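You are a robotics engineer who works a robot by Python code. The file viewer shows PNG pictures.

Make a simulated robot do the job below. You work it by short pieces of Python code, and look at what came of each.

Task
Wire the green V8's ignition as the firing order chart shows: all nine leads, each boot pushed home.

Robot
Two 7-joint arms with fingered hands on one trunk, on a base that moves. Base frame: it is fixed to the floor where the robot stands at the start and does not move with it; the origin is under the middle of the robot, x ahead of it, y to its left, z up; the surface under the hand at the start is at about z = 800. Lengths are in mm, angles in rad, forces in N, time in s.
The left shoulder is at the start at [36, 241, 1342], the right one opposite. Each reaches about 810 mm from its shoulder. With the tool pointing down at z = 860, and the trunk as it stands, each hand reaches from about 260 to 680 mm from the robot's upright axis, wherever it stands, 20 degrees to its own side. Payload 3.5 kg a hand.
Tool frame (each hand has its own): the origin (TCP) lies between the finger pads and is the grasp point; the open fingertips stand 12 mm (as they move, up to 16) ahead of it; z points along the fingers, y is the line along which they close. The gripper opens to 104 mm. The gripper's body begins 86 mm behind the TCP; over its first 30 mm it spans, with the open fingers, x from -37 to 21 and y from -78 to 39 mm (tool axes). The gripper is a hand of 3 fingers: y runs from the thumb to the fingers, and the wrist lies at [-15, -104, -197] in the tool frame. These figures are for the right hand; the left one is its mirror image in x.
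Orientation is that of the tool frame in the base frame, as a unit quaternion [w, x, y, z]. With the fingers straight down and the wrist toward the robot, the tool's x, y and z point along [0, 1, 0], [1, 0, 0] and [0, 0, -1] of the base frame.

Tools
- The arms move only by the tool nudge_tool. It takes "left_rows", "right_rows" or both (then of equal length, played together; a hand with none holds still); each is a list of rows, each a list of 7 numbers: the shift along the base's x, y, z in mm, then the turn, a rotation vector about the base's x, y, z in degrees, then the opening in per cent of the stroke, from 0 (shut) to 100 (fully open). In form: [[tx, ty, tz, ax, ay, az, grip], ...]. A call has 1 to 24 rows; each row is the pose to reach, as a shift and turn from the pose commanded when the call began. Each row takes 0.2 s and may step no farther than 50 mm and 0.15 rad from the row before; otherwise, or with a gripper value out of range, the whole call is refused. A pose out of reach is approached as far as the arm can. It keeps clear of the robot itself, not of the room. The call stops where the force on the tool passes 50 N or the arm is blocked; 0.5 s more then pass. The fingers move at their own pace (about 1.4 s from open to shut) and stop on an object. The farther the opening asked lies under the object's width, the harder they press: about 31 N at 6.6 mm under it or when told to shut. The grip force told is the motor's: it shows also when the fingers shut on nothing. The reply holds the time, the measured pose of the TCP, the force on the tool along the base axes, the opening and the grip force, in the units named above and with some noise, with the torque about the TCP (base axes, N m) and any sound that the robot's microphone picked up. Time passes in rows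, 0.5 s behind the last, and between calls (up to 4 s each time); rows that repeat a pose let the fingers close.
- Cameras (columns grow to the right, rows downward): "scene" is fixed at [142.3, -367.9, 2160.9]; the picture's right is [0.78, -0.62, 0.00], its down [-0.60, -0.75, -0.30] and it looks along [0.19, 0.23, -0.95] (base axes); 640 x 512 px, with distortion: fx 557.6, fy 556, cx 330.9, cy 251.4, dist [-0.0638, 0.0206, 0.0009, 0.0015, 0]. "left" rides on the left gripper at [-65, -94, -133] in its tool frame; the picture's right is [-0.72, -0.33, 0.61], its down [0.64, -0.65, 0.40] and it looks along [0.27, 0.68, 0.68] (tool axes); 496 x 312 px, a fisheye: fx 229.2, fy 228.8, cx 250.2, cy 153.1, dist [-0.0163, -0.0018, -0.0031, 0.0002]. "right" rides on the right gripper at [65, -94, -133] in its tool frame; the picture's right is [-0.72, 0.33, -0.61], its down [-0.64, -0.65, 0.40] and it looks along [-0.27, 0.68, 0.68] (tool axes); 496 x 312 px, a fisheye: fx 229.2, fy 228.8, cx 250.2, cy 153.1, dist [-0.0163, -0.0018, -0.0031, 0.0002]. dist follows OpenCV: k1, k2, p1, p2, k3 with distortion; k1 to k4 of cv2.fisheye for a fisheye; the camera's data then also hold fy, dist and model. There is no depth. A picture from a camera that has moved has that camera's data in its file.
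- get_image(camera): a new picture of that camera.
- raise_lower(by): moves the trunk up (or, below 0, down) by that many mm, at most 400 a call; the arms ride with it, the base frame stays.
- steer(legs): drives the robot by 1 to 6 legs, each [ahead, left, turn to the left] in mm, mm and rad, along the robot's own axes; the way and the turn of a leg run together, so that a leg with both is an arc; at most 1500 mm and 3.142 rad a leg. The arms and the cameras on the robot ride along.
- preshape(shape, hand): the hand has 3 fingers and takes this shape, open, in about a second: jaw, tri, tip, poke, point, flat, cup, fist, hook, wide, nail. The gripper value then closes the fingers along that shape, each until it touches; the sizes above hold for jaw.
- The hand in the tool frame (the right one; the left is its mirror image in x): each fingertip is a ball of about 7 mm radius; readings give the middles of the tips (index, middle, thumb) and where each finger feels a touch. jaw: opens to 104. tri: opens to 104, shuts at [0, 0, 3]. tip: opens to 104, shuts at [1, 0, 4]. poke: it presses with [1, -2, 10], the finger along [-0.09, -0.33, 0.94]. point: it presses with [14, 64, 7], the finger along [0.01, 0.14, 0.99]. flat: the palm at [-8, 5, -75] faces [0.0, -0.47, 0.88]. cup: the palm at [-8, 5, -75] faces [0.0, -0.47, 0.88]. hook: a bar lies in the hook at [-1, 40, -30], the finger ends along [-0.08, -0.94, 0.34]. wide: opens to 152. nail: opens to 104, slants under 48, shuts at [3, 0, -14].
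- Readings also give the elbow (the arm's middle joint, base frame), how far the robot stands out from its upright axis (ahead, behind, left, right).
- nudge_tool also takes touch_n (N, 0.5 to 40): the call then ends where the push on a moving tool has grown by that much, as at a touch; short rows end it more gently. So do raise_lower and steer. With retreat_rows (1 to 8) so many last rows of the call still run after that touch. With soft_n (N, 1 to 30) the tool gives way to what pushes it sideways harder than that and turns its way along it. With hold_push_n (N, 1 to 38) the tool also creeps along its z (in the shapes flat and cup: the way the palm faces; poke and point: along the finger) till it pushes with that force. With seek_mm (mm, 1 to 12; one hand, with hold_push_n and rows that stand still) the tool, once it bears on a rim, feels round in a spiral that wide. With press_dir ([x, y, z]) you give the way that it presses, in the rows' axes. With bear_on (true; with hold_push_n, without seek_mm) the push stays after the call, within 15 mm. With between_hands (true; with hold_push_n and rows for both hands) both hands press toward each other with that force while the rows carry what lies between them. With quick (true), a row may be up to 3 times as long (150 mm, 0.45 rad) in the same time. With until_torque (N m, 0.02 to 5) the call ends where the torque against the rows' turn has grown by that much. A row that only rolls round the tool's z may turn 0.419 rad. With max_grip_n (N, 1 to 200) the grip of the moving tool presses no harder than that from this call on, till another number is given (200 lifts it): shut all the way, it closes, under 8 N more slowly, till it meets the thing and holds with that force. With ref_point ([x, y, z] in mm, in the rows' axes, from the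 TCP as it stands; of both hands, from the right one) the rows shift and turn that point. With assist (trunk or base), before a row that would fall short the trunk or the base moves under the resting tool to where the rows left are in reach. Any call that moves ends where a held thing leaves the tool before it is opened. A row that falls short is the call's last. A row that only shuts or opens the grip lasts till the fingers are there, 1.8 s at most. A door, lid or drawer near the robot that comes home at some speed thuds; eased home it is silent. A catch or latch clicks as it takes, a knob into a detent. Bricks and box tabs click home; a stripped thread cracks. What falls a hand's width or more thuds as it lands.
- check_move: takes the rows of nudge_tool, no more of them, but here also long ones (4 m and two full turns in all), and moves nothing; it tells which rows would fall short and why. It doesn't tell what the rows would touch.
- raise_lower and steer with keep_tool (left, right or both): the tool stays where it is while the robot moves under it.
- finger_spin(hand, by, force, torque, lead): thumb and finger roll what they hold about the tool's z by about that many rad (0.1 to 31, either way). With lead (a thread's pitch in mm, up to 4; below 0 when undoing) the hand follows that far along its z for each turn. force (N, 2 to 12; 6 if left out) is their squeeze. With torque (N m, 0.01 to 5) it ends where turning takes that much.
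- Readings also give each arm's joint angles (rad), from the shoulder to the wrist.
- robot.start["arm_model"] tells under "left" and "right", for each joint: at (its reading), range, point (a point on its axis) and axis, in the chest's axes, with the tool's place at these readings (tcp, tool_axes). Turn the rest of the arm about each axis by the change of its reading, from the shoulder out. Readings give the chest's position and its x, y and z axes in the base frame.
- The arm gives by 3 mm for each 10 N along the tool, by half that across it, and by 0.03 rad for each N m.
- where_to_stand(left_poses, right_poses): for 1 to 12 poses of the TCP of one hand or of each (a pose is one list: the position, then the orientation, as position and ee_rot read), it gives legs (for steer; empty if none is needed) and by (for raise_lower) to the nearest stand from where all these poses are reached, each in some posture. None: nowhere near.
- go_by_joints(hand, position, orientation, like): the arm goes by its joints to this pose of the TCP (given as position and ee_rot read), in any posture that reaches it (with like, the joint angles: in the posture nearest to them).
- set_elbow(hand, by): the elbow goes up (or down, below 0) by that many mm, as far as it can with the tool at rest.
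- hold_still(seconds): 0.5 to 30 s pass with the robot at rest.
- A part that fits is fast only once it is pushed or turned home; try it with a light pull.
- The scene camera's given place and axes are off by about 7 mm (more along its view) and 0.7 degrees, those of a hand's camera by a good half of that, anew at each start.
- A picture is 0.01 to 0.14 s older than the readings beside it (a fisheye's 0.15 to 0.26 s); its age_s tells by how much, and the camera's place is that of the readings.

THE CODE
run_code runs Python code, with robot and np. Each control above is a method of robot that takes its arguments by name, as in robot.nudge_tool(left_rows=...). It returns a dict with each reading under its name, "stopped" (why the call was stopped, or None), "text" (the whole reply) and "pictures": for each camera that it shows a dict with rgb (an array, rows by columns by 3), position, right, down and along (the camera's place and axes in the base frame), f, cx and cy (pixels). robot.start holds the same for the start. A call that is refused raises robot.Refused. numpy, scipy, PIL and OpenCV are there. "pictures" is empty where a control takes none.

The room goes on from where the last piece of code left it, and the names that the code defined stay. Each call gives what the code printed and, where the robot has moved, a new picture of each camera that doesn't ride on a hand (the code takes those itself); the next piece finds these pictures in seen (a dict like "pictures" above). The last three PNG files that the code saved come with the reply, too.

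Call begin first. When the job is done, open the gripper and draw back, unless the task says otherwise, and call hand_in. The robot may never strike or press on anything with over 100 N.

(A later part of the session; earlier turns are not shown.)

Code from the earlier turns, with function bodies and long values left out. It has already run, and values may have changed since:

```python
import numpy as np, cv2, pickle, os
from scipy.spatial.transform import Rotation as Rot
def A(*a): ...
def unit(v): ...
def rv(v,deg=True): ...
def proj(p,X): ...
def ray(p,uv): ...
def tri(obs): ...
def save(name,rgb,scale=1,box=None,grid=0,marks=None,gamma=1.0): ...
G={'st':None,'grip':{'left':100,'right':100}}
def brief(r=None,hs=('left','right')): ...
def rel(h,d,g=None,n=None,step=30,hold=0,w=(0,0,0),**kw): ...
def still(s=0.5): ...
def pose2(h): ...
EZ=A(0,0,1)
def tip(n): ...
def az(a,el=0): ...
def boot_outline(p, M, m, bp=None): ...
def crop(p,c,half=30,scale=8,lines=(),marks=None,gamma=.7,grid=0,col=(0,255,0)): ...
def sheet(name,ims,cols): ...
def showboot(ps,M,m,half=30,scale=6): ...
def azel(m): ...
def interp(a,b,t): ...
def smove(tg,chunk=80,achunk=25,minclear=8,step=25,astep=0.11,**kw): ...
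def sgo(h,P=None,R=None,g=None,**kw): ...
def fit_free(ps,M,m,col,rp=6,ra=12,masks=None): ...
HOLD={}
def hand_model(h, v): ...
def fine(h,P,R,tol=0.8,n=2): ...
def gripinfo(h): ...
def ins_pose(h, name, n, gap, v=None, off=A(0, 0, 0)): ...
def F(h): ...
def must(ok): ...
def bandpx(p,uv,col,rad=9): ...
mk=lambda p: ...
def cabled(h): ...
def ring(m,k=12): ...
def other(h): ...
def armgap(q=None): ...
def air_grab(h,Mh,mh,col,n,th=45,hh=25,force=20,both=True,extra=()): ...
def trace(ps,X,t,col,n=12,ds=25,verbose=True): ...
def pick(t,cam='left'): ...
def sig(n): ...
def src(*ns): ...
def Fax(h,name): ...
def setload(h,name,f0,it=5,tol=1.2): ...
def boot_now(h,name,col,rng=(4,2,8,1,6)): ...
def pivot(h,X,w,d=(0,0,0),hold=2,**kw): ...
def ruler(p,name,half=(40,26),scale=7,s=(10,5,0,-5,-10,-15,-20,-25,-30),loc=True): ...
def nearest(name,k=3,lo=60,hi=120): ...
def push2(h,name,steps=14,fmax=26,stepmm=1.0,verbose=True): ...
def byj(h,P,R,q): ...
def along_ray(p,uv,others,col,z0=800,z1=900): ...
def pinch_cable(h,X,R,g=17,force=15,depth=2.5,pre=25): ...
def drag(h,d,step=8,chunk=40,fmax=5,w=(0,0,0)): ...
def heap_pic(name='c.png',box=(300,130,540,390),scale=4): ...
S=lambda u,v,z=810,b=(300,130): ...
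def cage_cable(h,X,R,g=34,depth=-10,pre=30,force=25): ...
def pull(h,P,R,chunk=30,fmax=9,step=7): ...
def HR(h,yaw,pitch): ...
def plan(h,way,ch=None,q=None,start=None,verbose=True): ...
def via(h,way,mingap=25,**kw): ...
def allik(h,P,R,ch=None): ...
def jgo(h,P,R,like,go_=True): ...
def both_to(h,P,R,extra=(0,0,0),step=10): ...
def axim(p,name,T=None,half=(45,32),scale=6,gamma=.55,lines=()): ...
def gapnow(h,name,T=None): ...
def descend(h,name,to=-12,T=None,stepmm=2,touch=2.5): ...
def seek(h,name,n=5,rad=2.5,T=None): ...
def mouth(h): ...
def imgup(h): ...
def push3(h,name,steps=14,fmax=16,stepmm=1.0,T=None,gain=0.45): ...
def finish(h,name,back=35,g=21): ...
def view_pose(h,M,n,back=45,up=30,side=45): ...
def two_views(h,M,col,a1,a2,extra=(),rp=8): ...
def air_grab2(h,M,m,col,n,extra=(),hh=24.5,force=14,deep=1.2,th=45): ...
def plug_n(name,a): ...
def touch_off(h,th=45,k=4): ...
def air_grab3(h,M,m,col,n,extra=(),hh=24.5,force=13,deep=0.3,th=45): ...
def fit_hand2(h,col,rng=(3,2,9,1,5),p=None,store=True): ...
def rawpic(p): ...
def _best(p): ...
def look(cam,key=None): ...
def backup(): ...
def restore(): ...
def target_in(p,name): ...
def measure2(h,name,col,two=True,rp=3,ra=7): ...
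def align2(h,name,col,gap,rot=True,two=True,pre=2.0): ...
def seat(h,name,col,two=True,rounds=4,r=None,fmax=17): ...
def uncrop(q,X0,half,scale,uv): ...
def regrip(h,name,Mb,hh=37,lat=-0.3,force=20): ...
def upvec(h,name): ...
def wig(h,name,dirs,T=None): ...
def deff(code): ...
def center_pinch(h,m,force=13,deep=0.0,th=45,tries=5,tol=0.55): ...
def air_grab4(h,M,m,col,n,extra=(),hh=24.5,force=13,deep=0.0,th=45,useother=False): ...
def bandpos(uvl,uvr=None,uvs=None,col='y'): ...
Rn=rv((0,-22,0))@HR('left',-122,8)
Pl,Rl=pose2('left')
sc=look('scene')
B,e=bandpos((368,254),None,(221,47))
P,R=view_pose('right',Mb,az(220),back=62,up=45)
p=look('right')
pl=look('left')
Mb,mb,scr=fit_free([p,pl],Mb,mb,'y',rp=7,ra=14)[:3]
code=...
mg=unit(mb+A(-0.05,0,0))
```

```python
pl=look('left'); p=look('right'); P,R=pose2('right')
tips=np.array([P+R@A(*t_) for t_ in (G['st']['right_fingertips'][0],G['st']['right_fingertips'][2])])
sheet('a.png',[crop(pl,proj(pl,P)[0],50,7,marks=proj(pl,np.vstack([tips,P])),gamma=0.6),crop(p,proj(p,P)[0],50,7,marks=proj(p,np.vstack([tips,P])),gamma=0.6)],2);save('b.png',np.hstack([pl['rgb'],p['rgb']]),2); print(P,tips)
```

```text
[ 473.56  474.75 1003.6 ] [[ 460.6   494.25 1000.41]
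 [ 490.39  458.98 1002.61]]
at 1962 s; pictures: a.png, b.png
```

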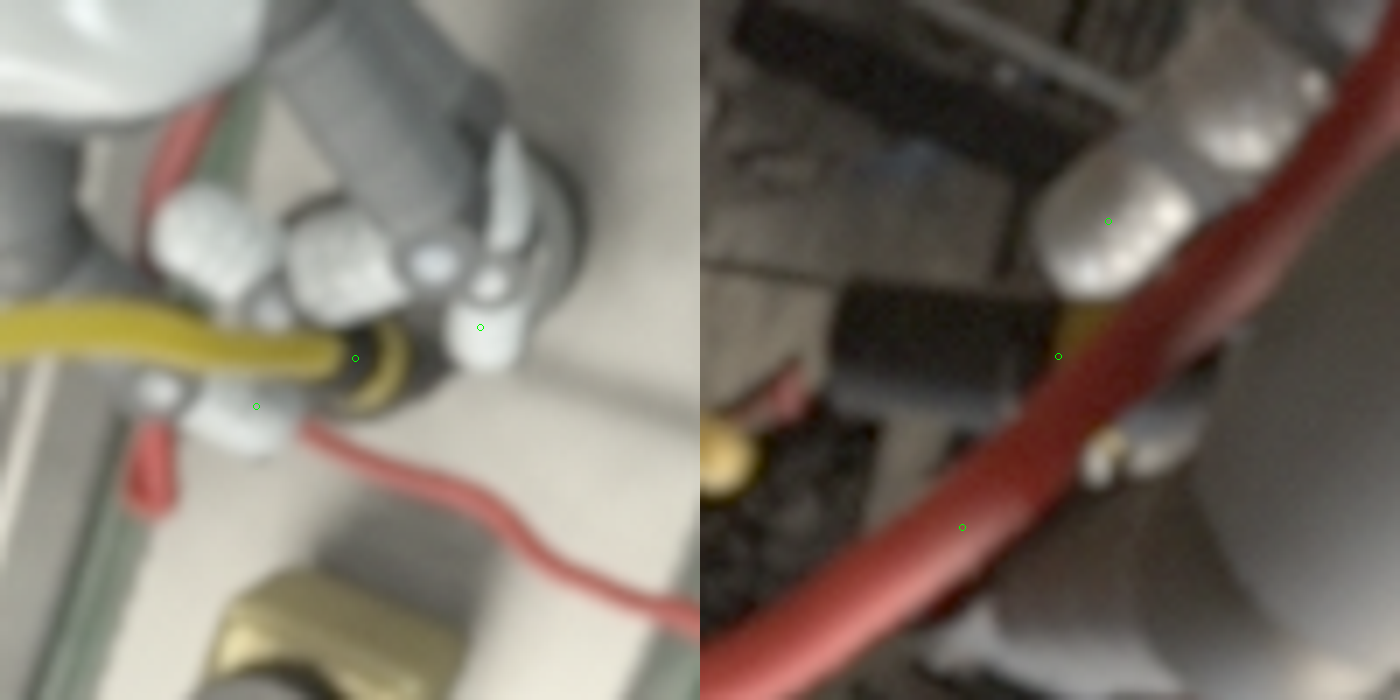

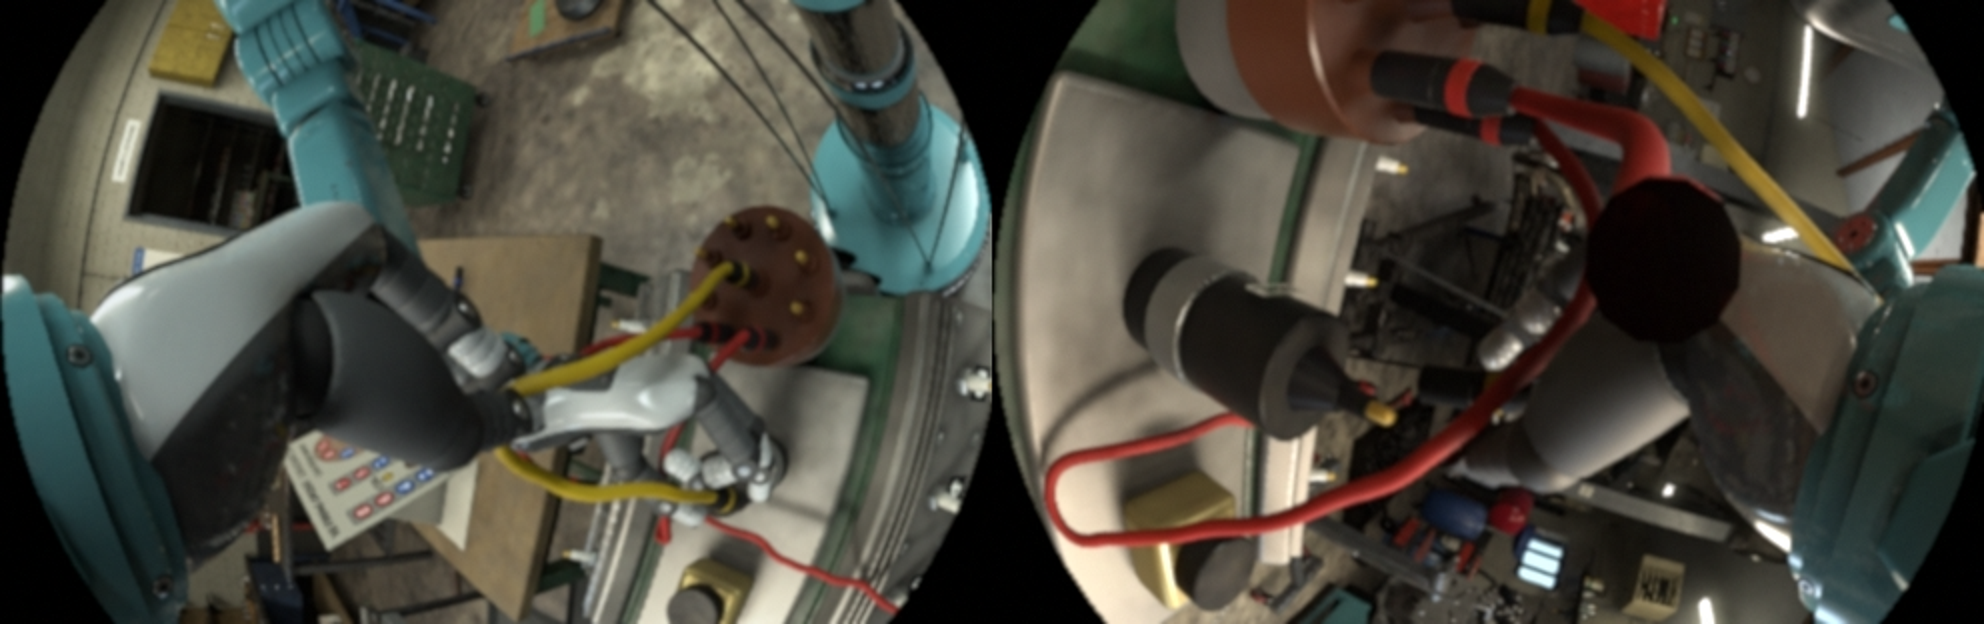

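```python
rel('right',(0,1.5,0),hold=1)
ok=center_pinch('right',mg,force=13,deep=0.0,th=45); print(ok,F('left'),F('right'))
pl=look('left'); p=look('right'); P,R=pose2('right')
sheet('a.png',[crop(pl,proj(pl,P)[0],40,7,gamma=0.6),crop(p,proj(p,P)[0],50,6,gamma=0.55)],2)
```

```text
4 right w 9.4 gf 3.3 tips [[0.9, 12.3, 5.3], [-9.3, -4.0, -47.1], [0.4, -15.4, 2.7]] touch [[1.0, 7.1, 3.6], None, [2.0, -9.2, 2.9]]
  touch offset 0.76
4 right w 7.6 gf 4.1 tips [[0.3, 12.2, 5.1], [-9.5, -3.8, -52.1], [0.1, -12.8, 3.1]] touch [[1.0, 8.4, 3.5], None, [0.9, -7.9, 3.1]]
  touch offset 0.32
8 right w 7.7 gf 8.1 tips [[0.8, 11.7, 4.3], [-8.6, -3.3, -56.8], [0.1, -12.8, 3.1]] touch [[0.6, 7.3, 4.7], None, [1.0, -7.9, 3.5]]
13 right w 7.2 gf 12.7 tips [[3.0, 11.0, 4.7], [-9.3, -2.8, -58.5], [-0.4, -11.9, 3.2]] touch [[2.9, 7.6, 2.9], None, [1.8, -8.8, 2.7]]
  full: offset 1.36 gf 5.8
4 right w 6.0 gf 3.9 tips [[1.5, 11.3, 5.3], [-9.3, -4.1, -52.0], [0.4, -15.5, 3.3]] touch [[0.1, 6.1, 4.1], None, [0.9, -8.7, 2.2]]
  touch offset 0.72
4 right w 8.6 gf 4.1 tips [[0.6, 14.0, 3.9], [-8.3, -3.9, -53.0], [-0.2, -13.2, 3.1]] touch [[1.5, 9.4, 4.3], None, [-0.5, -8.1, 2.2]]
  touch offset 0.23
8 right w 9.5 gf 8.4 tips [[-0.5, 12.8, 4.4], [-7.5, -2.9, -57.5], [-0.2, -13.2, 3.1]] touch [[0.5, 9.0, 4.3], None, [0.7, -7.0, 2.8]]
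13 right w 8.3 gf 12.8 tips [[1.1, 13.1, 2.9], [-8.7, -1.4, -59.8], [-0.4, -13.1, 1.7]] touch [[0.6, 9.2, 4.2], None, [0.4, -6.6, 3.0]]
  full: offset 1.01 gf 12.9
4 right w 8.3 gf 4.3 tips [[1.0, 12.2, 3.6], [-8.1, -4.1, -50.0], [-0.5, -14.9, 4.5]] touch [[0.8, 7.5, 3.7], None, [0.1, -10.5, 4.4]]
  touch offset -0.34
8 right w 8.7 gf 8.3 tips [[1.2, 10.6, 4.1], [-8.6, -2.9, -57.2], [0.3, -15.2, 2.8]] touch [[1.0, 5.4, 4.0], None, [0.4, -10.5, 2.9]]
13 right w 6.7 gf 13.1 tips [[1.2, 10.6, 4.1], [-8.7, -2.2, -58.5], [-0.7, -14.3, 3.1]] touch [[1.1, 6.3, 3.6], None, [-0.9, -8.4, 3.9]]
  full: offset -0.34 gf 13.0
True [-0.88 -0.18 -0.35] [-0.64 -0.73  0.59]
at 1996 s; pictures: scene, a.png
```

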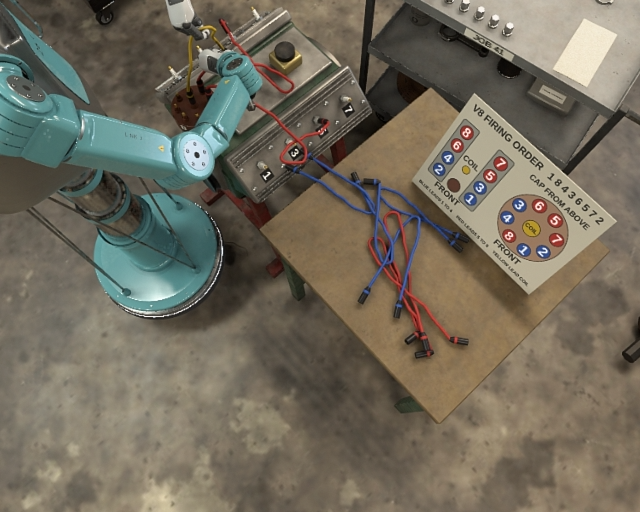

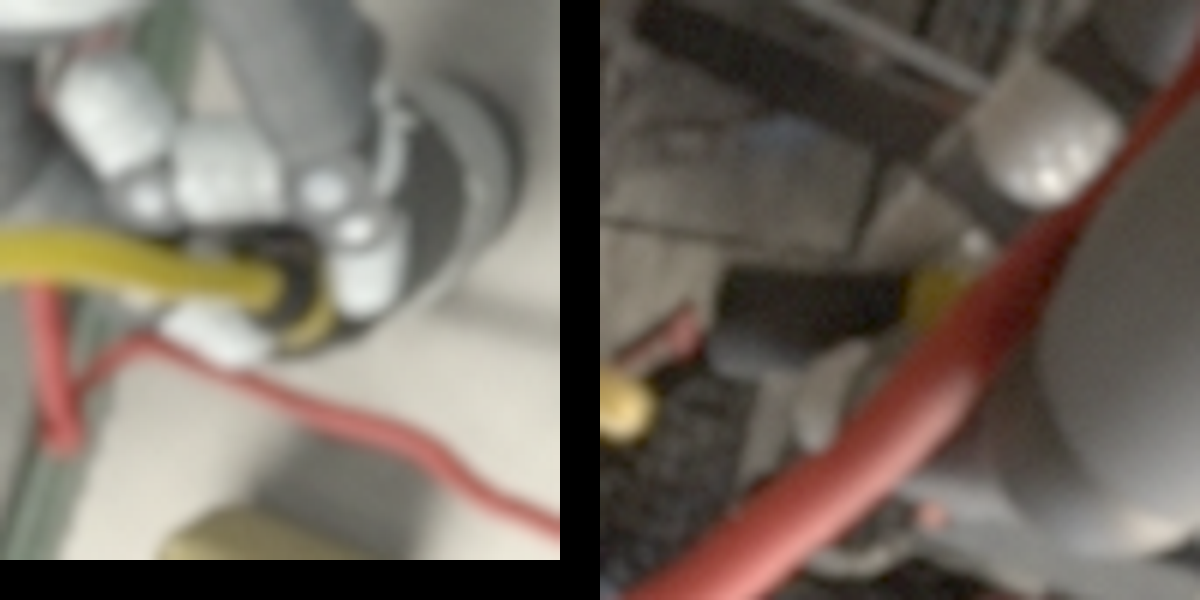

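```python
HOLD['right']=A(24,0,31,-1,0)
fit_hand2('right','y',rng=(4,2,8,1,5),p=p)
P,R=pose2('right'); Mt,mt=hand_model('right',HOLD['right']); print(P+R@Mt, azel(R@mt))
ims=showboot([p,pl],P+R@Mt,R@mt,half=35,scale=7)
Pi,Ri=ins_pose('right','coil',az(222),18); print(Pi, Rot.from_matrix(Ri@R.T).as_rotvec()*57.3)
plan('right',[(Pi,Ri)]); sheet('a.png',ims,2)
```

```text
right hold [23.6 -0.7 39.1 -1.1  0.2] gf 13.0
[480.24 478.08 978.88] (30.6, -75.8)
[ 484.92  445.56 1020.86] [-7.22 12.19 -0.  ]
right path: margin 0.79 clear 91 armgap 70 [ 0.8  0.4 -1.1  1.1 -1.4  1.   0.8]
at 1996 s; pictures: a.png
```

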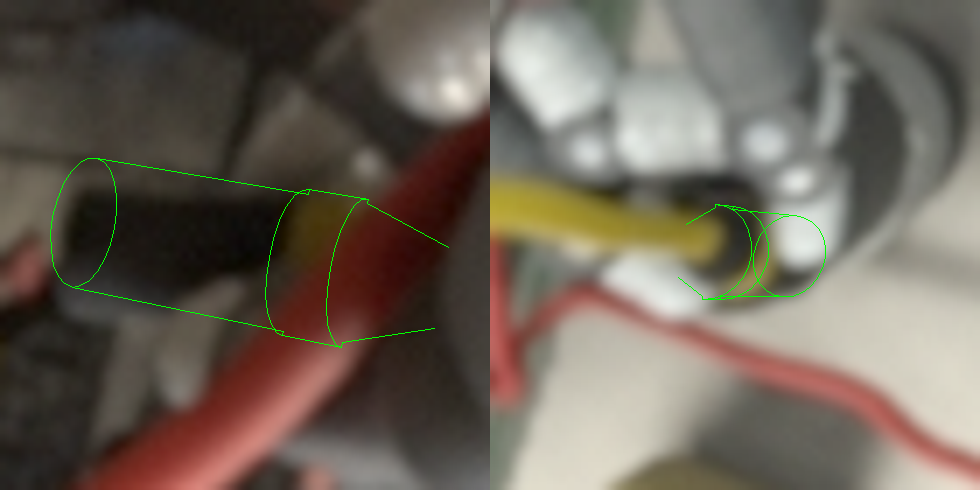

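```python
HOLD['right']=A(23.3,0.0,34.5,-1.1,0)
P,R=pose2('right'); Pi,Ri=ins_pose('right','coil',az(222),18)
Pl,Rl=pose2('left')
Pm,Rm=interp((P,R),(Pi,Ri),0.4)[:2] if False else (P+A(0,0,18),R)
must(sgo('right',Pm,Rm,step=5)); print(F('left'),F('right'))
must(smove({'right':(Pi,Ri,0),'left':(Pl+A(0,-12,2),Rl,0)},step=5)); fine('right',Pi,Ri); print(F('left'),F('right'),touch_off('right',th=35))
pl=look('left'); p=look('right'); P,R=pose2('right'); Mt,mt=hand_model('right',HOLD['right'])
T=tip('coil')
sheet('a.png',[axim(p,'coil',T,half=(55,40),scale=7,lines=boot_outline(p,P+R@Mt,R@mt)),crop(pl,proj(pl,T)[0],40,7,gamma=0.6,marks=proj(pl,T))],2); save('b.png',np.hstack([pl['rgb'],p['rgb']]),2)
```

```text
[-1.5 -0.8  0.4] [ 0.2  0.1 -0.8]
[-0.5 -0.5 -0.2] [ 0.1  0.5 -0.7] (-0.9686430422380139, 15.975000000000001)
at 2001 s; pictures: scene, a.png, b.png
```

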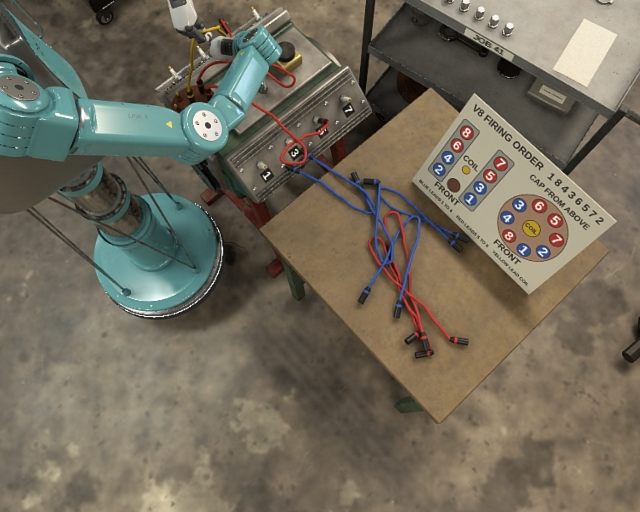

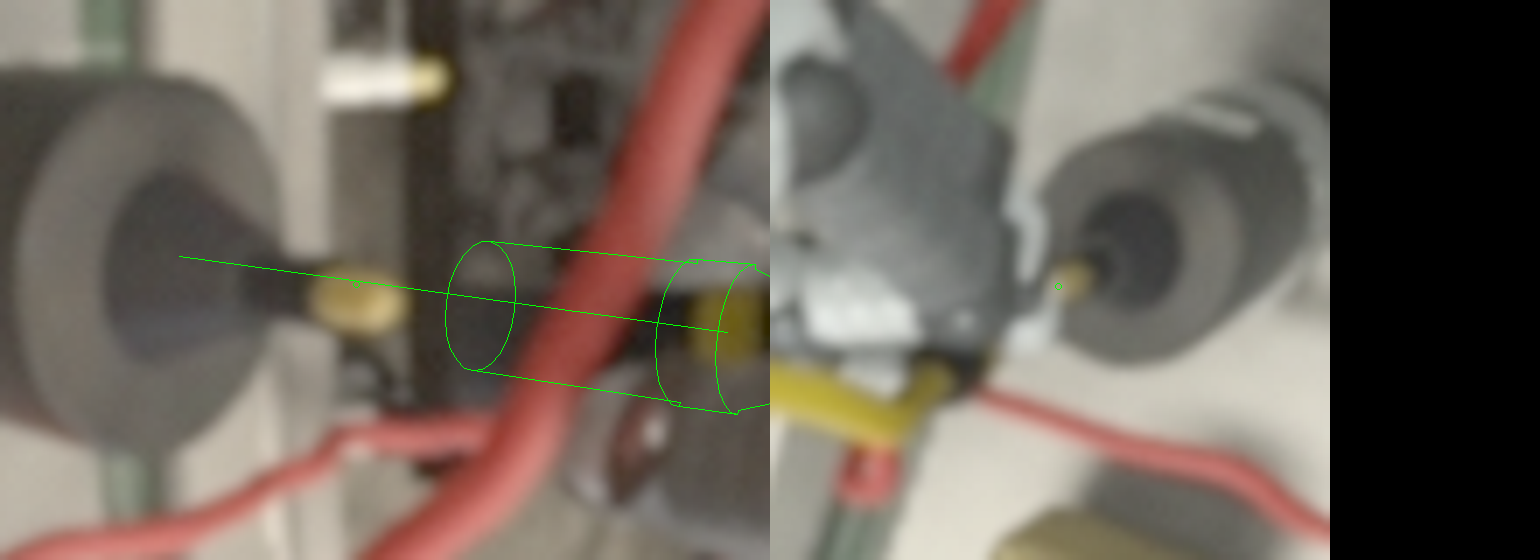

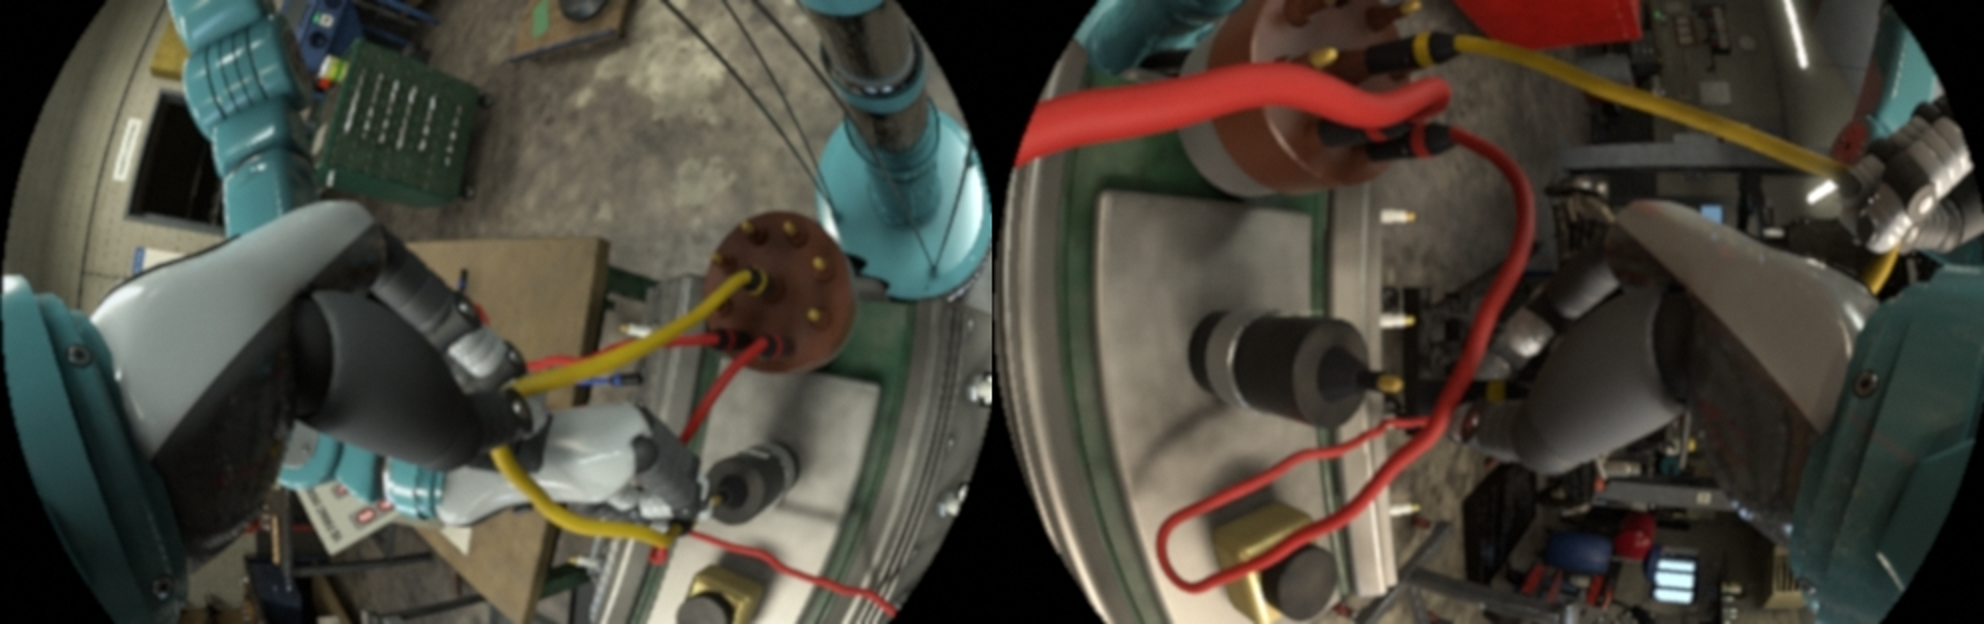

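```python
gripinfo('right')
ps_=[look('right') for _ in range(3)]
avg=np.mean([q['rgb'].astype(float) for q in ps_],0)
def zoom(p,c,half=(45,30),scale=12,lo=0,hi=110,rgb=None,marks=(),lines=()):
    from PIL import Image, ImageDraw
    im=(p['rgb'] if rgb is None else rgb).astype(float); x0,y0=int(c[0]-half[0]),int(c[1]-half[1])
    sub=np.zeros((2*half[1],2*half[0],3)); H,W=im.shape[:2]
    xs,ys=max(x0,0),max(y0,0); xe,ye=min(x0+2*half[0],W),min(y0+2*half[1],H); sub[ys-y0:ye-y0,xs-x0:xe-x0]=im[ys:ye,xs:xe]
    sub=np.clip((sub-lo)/(hi-lo),0,1)**0.8*255
    I=Image.fromarray(sub.astype(np.uint8)).resize((2*half[0]*scale,2*half[1]*scale),Image.BICUBIC); d=ImageDraw.Draw(I)
    f=lambda u:((u[0]-x0+0.5)*scale,(u[1]-y0+0.5)*scale)
    for x in range((x0//10+1)*10,x0+2*half[0],10):
        d.text((f((x,0))[0],0),str(x),fill=(255,255,0))
        for y in range((y0//10+1)*10,y0+2*half[1],10): a,b=f((x,y)); d.ellipse([a-1,b-1,a+1,b+1],fill=(0,255,255))
    for y in range((y0//10+1)*10,y0+2*half[1],10): d.text((0,f((0,y))[1]),str(y),fill=(255,255,0))
    for L in lines: d.line([f(u) for u in L],fill=(0,255,0))
    for u in marks: a,b=f(u); d.ellipse([a-4,b-4,a+4,b+4],outline=(0,255,0))
    return I
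zoom(ps_[0],(225,198),rgb=avg,lo=15,hi=100).save('a.png')
```

```text
right w 6.0 gf 12.7 tips [[0.4, 11.0, 4.9], [-8.7, -2.2, -58.5], [-2.4, -14.2, 3.2]] touch [[-0.3, 6.7, 4.0], None, [-2.3, -8.9, 3.1]]
at 2001 s; pictures: a.png
```

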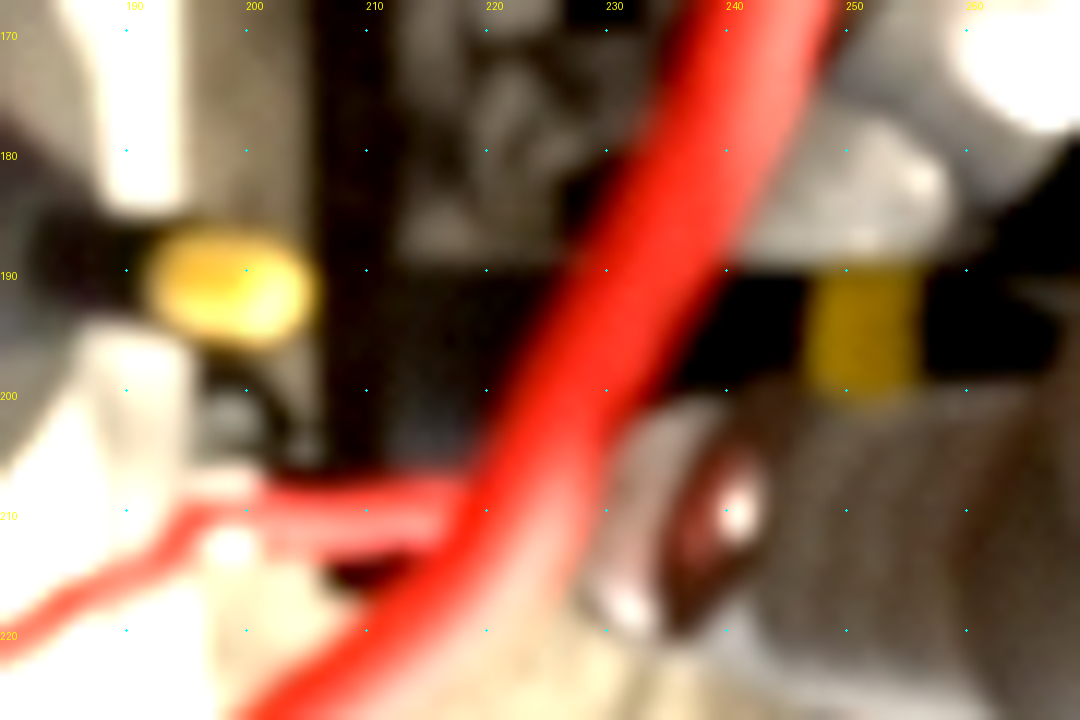

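```python
deff('''
def hold_manual(h,p,uvM,uvB,y=None,yaw=0.,sB=30.5):
    P,R=pose2(h); v0=HOLD[h].copy()
    if y is not None: v0[3]=y
    v0[4]=yaw
    def f(x):
        v=v0.copy(); v[:3]=x; Mt,mt=hand_model(h,v); M=P+R@Mt; m=R@mt
        return np.r_[proj(p,M)[0]-uvM,proj(p,M-m*sB)[0]-uvB]
    s=least_squares(f,v0[:3]); v0[:3]=s.x; HOLD[h]=v0; print('hold',v0.round(1),'res',s.fun.round(1)); return v0
def put_over(h,name,T,gap,rot=1.0):
    P,R=pose2(h); Mt,mt=hand_model(h,HOLD[h]); M=P+R@Mt; m=R@mt; ax=axis(name)
    c=np.cross(m,-ax); w=np.degrees(unit(c)*np.arcsin(min(1,np.linalg.norm(c))))*rot; d=(T+ax*gap)-M
    print('turn',w.round(1),'shift',d.round(1)); return pivot(h,M,w,d=d)
''')
print(hand_model('right',HOLD['right']), globals().get('BP'))
p=ps_[0]
hold_manual('right',p,A(215.5,198.4),A(251.5,199.5))
uvl=bandpx(pl,proj(pl,T)[0]+A(2,-1),'y',rad=4)
T2,e=tri([(p,(198.3,191.5)),(pl,uvl)]); print(T2-T,e)
o=A(*p['position']); rr=ray(p,(198.3,191.5)); rr=rr.ravel(); T3=o+rr*((T-o)@rr); print(T3-T)
```

```text
(array([13.2, -1.1, 22.7]), array([0.57, 0.  , 0.82])) {'r': 7.8, 'rb': 8.3, 'b0': 27, 'b1': 34, 'L': 44, 'rn': 4.5, 's1': 34, 'rc': 3.8}
hold [25.1 -5.3 31.2 -1.1  0. ] res [ 2.1 -1.3 -1.7  0.8]
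[ 1.32  1.99 -2.07] [[-0.45 -1.48]
 [-0.86  2.27]]
[ 2.07 -0.33  0.16]
at 2001 s; pictures: none, as the robot has not moved
```

```python
rel('right',(0,0,0),g=0,hold=1,max_grip_n=6)
HOLD['right']=A(24.5,-4.6,30,-1.1,0)
Tc=T+A(1.8,0.7,-0.5)
put_over('right','coil',Tc,9)
still(0.5); gripinfo('right'); ps_=[look('right') for _ in range(3)]; p=ps_[0]
avg=np.mean([q['rgb'].astype(float) for q in ps_],0)
P,R=pose2('right'); Mt,mt=hand_model('right',HOLD['right'])
zoom(p,(225,195),rgb=avg,lo=15,hi=130,lines=list(boot_outline(p,P+R@Mt,R@mt))+[proj(p,np.array([Tc-30*EZ,Tc+60*EZ]))]).save('a.png')
pl=look('left'); save('b.png',np.hstack([pl['rgb'],p['rgb']]),2)
```

```text
turn [-3.3  3.4  0. ] shift [-3.6 -4.5 -9.2]
right w 5.5 gf 5.8 tips [[0.4, 11.0, 4.9], [-8.7, -2.2, -58.5], [-0.6, -14.2, 2.9]] touch [[-0.5, 6.5, 4.1], None, [-1.0, -9.0, 2.7]]
at 2004 s; pictures: scene, a.png, b.png
```

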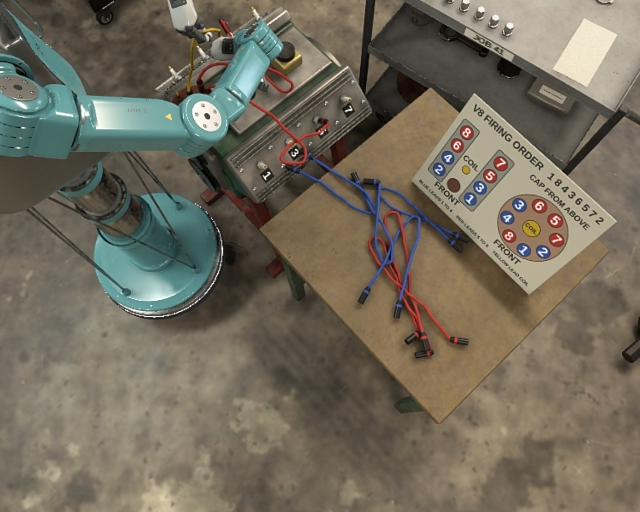

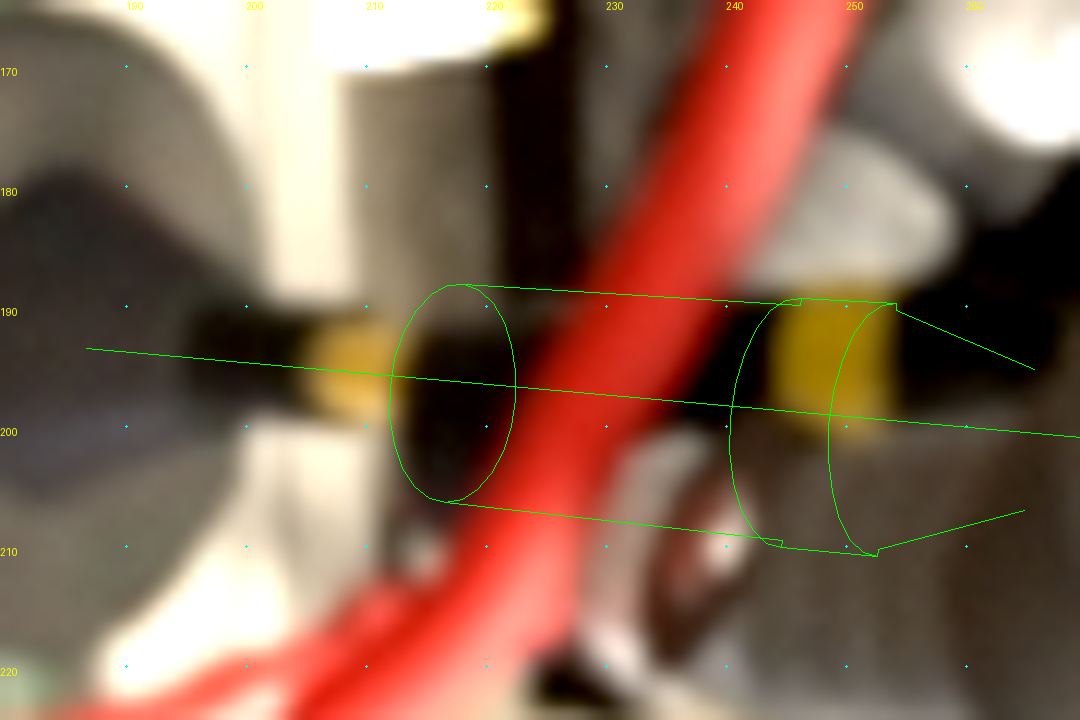

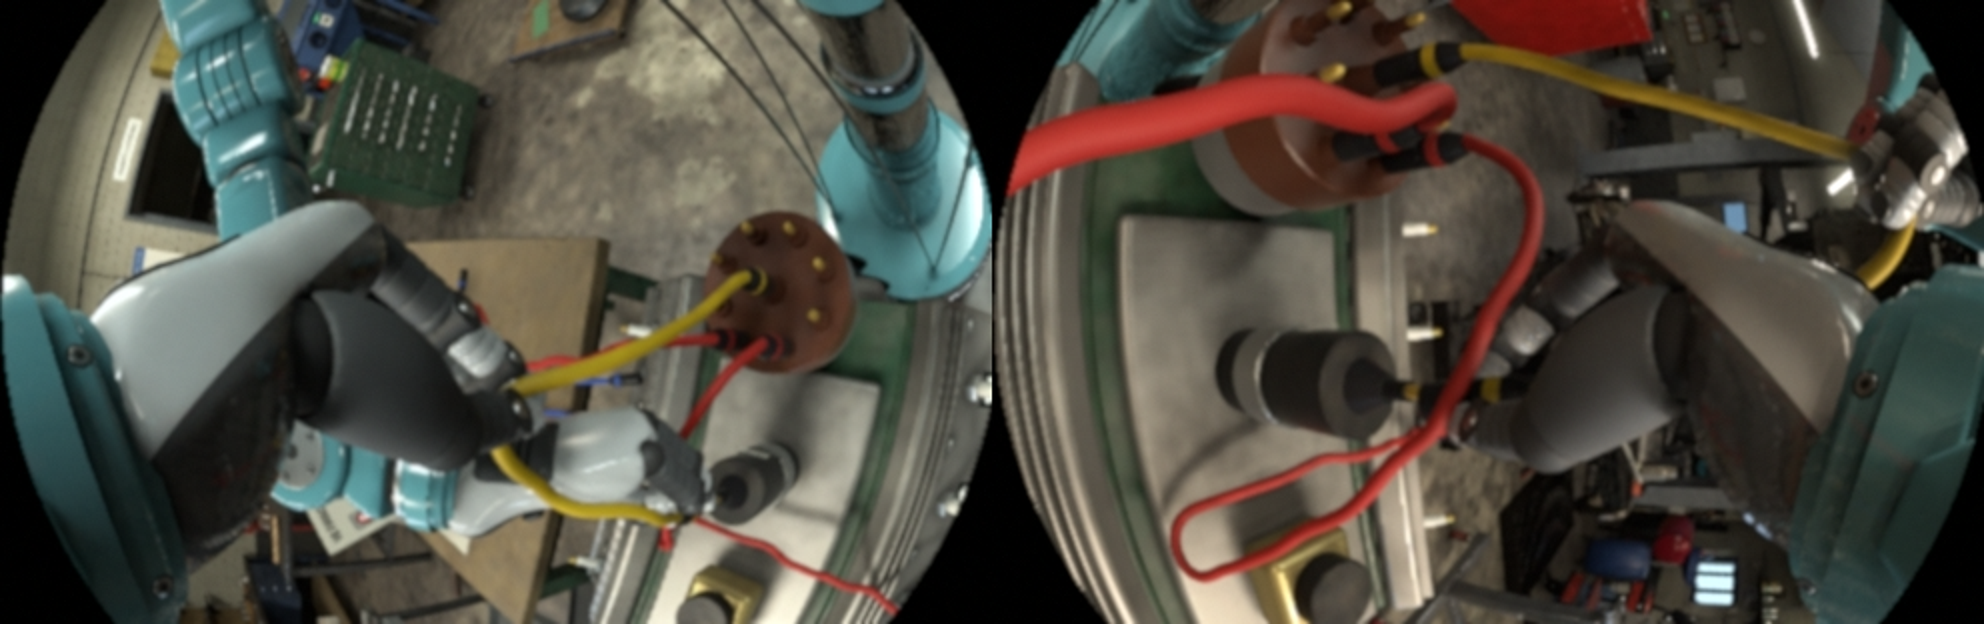

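```python
print(armgap())
P,R=pose2('right'); Pp=P+R@A(0.5,-1,3.5)
w=-np.cross(az(222),EZ)*-1*16
Rn=rv(w)@R; print('elev of hand before/after',np.degrees(np.arcsin(-R[2,2])),np.degrees(np.arcsin(-Rn[2,2])))
if -Rn[2,2]>-R[2,2]: w=-w
pivot('right',Pp,w,d=(0,0,4)); print(armgap())
Pl,Rl=pose2('left'); pull('left',Pl+A(18,8,-16),Rl,chunk=13,fmax=3); print(armgap())
deff('''
def zlook(h,name,T,c=None,lo=15,hi=130,n=3,outline=True,half=(45,30),scale=12):
    still(0.5); ps=[look(h) for _ in range(n)]; p=ps[0]; avg=np.mean([q['rgb'].astype(float) for q in ps],0)
    P,R=pose2(h); Mt,mt=hand_model(h,HOLD[h]); ax=axis(name)
    if c is None: c=proj(p,P+R@(Mt-mt*8))[0]
    L=[proj(p,np.array([T+ax*s for s in np.linspace(-30,60,7)]))]+(list(boot_outline(p,P+R@Mt,R@mt)) if outline else [])
    return p,zoom(p,c,rgb=avg,lo=lo,hi=hi,lines=L,marks=[proj(p,T)[0]],half=half,scale=scale)
''')
HOLD['right']=A(24.5,-3.5,44,-1.1,0)
p,I=zlook('right','coil',Tc,outline=False); I.save('a.png'); gripinfo('right')
```

```text
(68, 'palm', 'wrist')
elev of hand before/after 60.22622860888255 76.22310915525296
(78, 'palm', 'wrist')
[ 424.  431. 1151.] [-0.5 -0.6  1.8] [ 0.6  0.1 -1.2] sp 4.5  225
[ 434.  433. 1143.] [-0.2 -0.6  1.6] [ 0.5  0.4 -1.3] sp 4.2  219
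(61, 'palm', 'wrist')
right w 5.5 gf 6.2 tips [[0.4, 11.0, 4.9], [-8.7, -2.2, -58.5], [-0.6, -14.2, 2.9]] touch [[0.0, 6.5, 3.5], None, [-1.3, -9.3, 3.8]]
at 2008 s; pictures: scene, a.png
```

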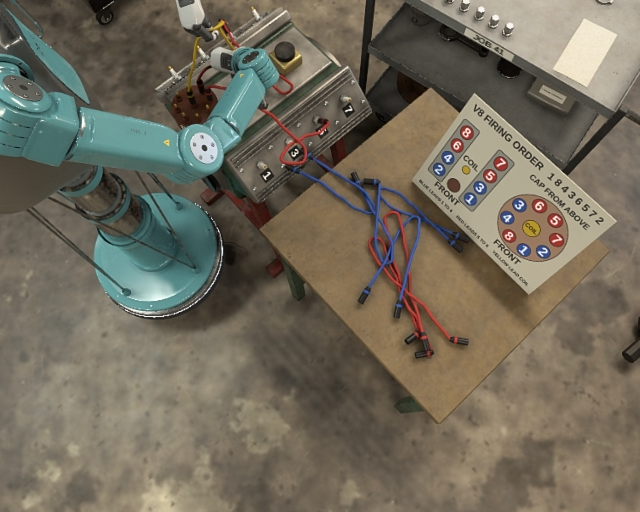

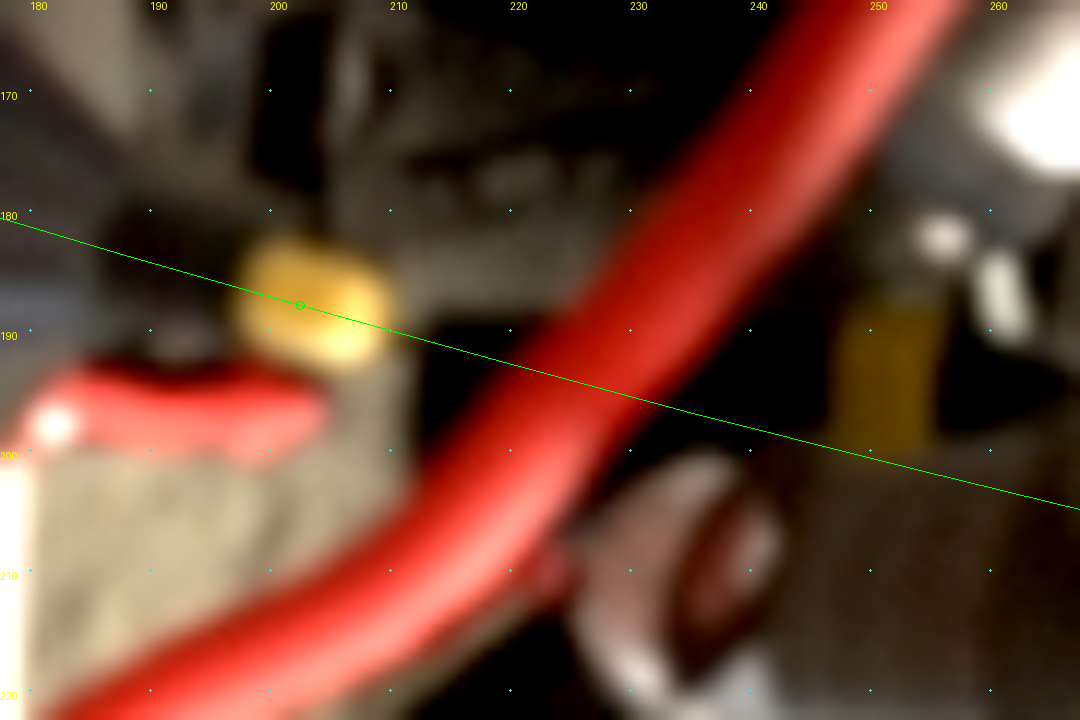

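```python
pl=look('left'); sc=look('scene'); save('b.png',np.hstack([pl['rgb'],p['rgb']]),2); save('a.png',sc['rgb'],8,box=(170,0,270,100),grid=10); brief()
```

```text
L [ 434.3  434.1 1143. ] F [-0.5, 0.4, 2.2] T [0.0, 0.01, 0.02] w 0.2 gf 19.7 q [1.037, 0.209, -1.218, 1.421, 1.414, -1.175, -1.25]
R [ 483.6  443.2 1015.7] F [1.1, 0.8, -2.2] T [-0.06, 0.03, 0.0] w 5.5 gf 6.2 q [0.672, 0.414, -1.0, 1.115, -1.328, 0.922, 0.648]
  t 2008.2 stopped None base [7.5, 487.5, 0.017] chest [9.0, 485.7, 1471.2] {'left_mean force': [-0.33, -0.29, 1.97], 'right_mean force': [0.49, 0.61, -1.36], 'right_touch': [[0.0, 6.5, 3.5], None, [-1.3, -9.3, 3.8]]}
at 2008 s; pictures: b.png, a.png
```

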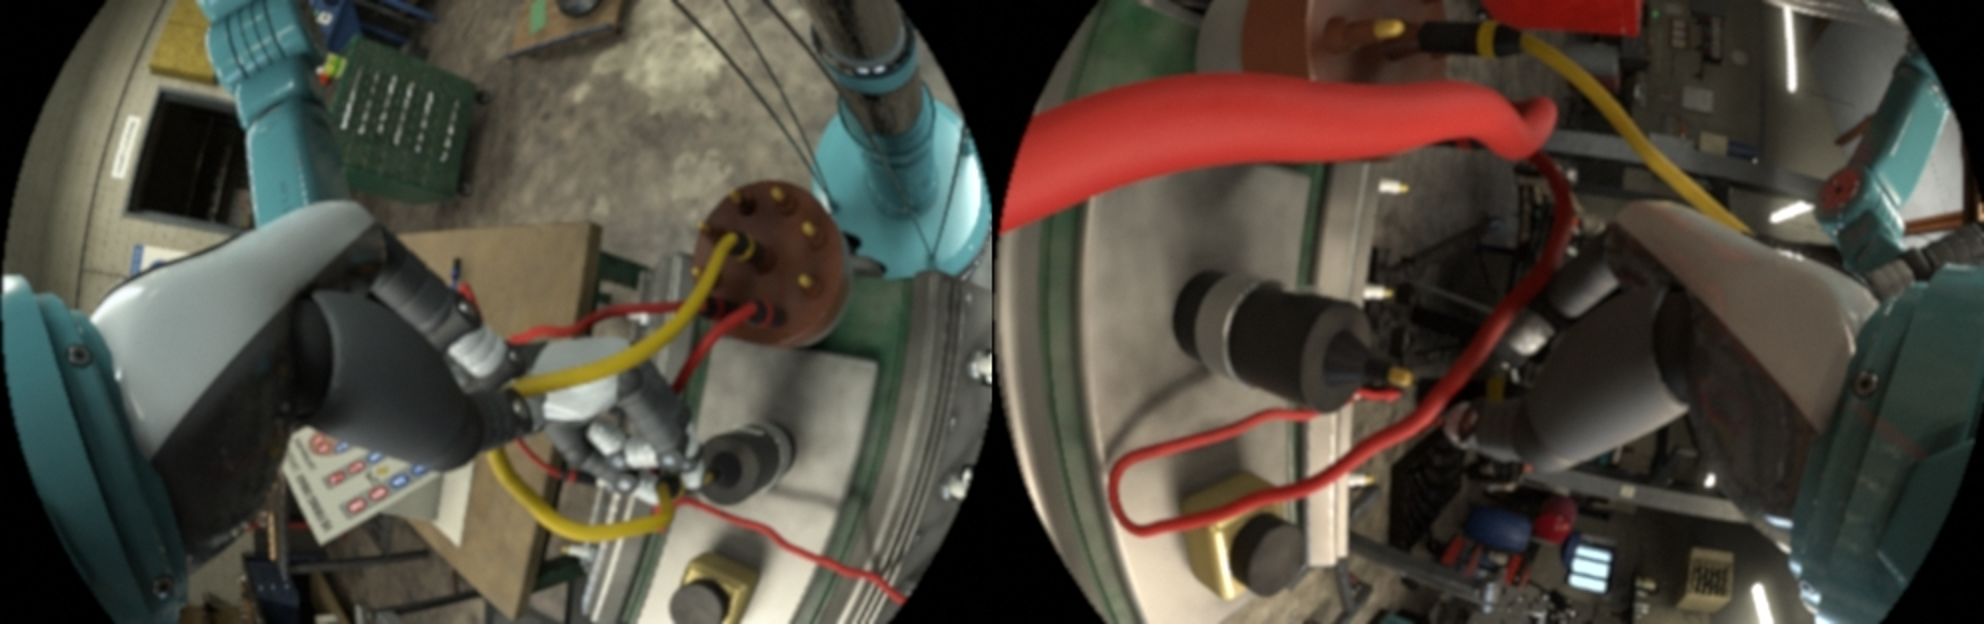

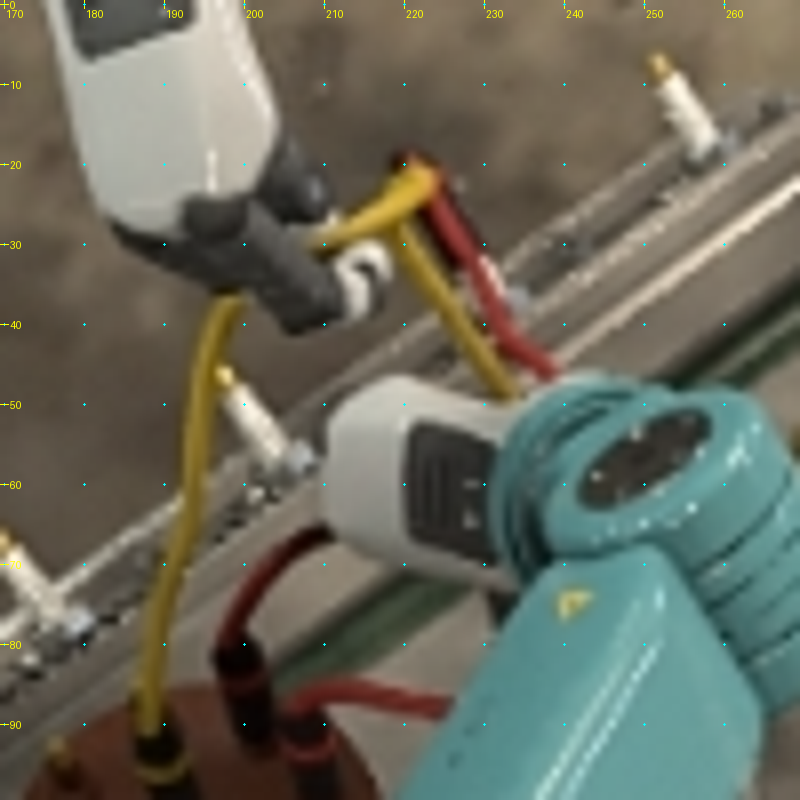

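```python
Pl,Rl=pose2('left'); pull('left',Pl+A(-3,14,0),Rl,chunk=15,fmax=4)
HOLD['right']=A(24.5,-4.3,28.5,-1.1,0)
put_over('right','coil',Tc,10,rot=0.9); print(armgap(),F('left'),F('right'))
p,I=zlook('right','coil',Tc); I.save('a.png'); gripinfo('right')
```

```text
[ 431.  445. 1143.] [-0.6 -0.1  2. ] [ 0.6  0.1 -1.5] sp 4.2  217
turn [-10.2  11.8   0. ] shift [-4.8 -2.9 -4.6]
(55, 'palm', 'wrist') [-0.44  0.07  1.55] [-0.26 -0.1  -1.52]
right w 5.5 gf 5.9 tips [[0.4, 11.0, 4.9], [-8.7, -2.2, -58.5], [-0.6, -14.2, 2.9]] touch [[0.0, 6.8, 4.5], None, [-1.2, -9.2, 4.2]]
at 2011 s; pictures: scene, a.png
```

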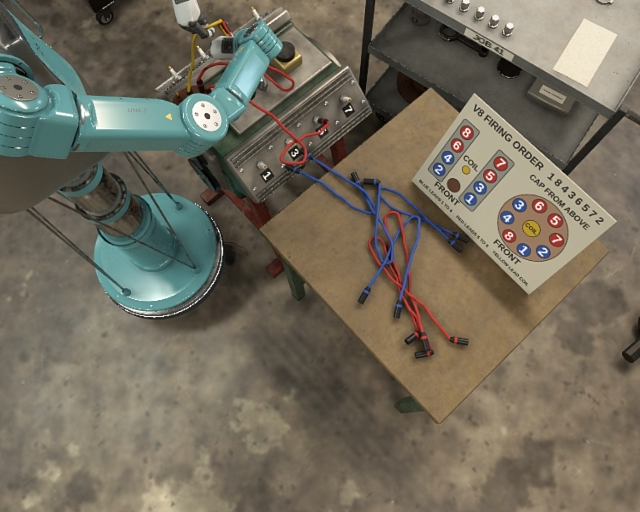

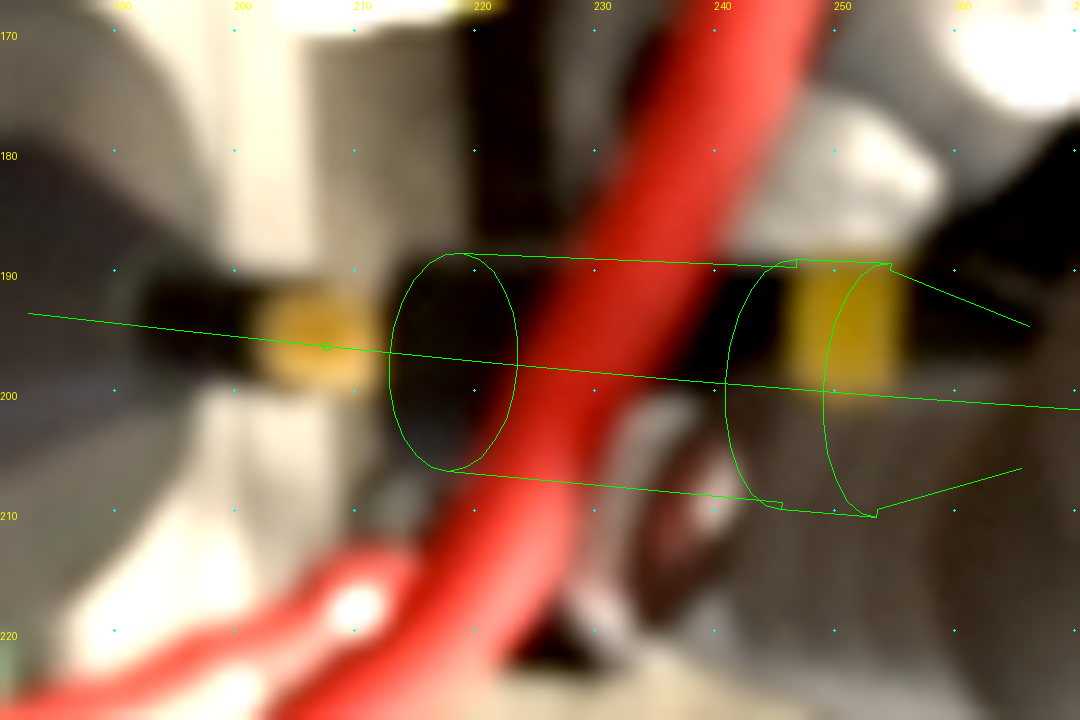

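```python
pl=look('left'); P,R=pose2('right'); Mt,mt=hand_model('right',HOLD['right']); M=P+R@Mt; m=R@mt
tips=np.array([P+R@A(*t_) for t_ in (G['st']['right_fingertips'][0],G['st']['right_fingertips'][2])])
c=proj(pl,M-m*30)[0]
zoom(pl,c,half=(36,26),scale=14,lo=0,hi=220,lines=list(boot_outline(pl,M,m)),marks=list(proj(pl,np.vstack([tips,Tc])))).save('a.png')
zoom(pl,c,half=(36,26),scale=14,lo=0,hi=160).save('b.png'); print(pl['position'])
```

```text
[ 389.41  572.13 1251.7 ]
at 2011 s; pictures: a.png, b.png
```

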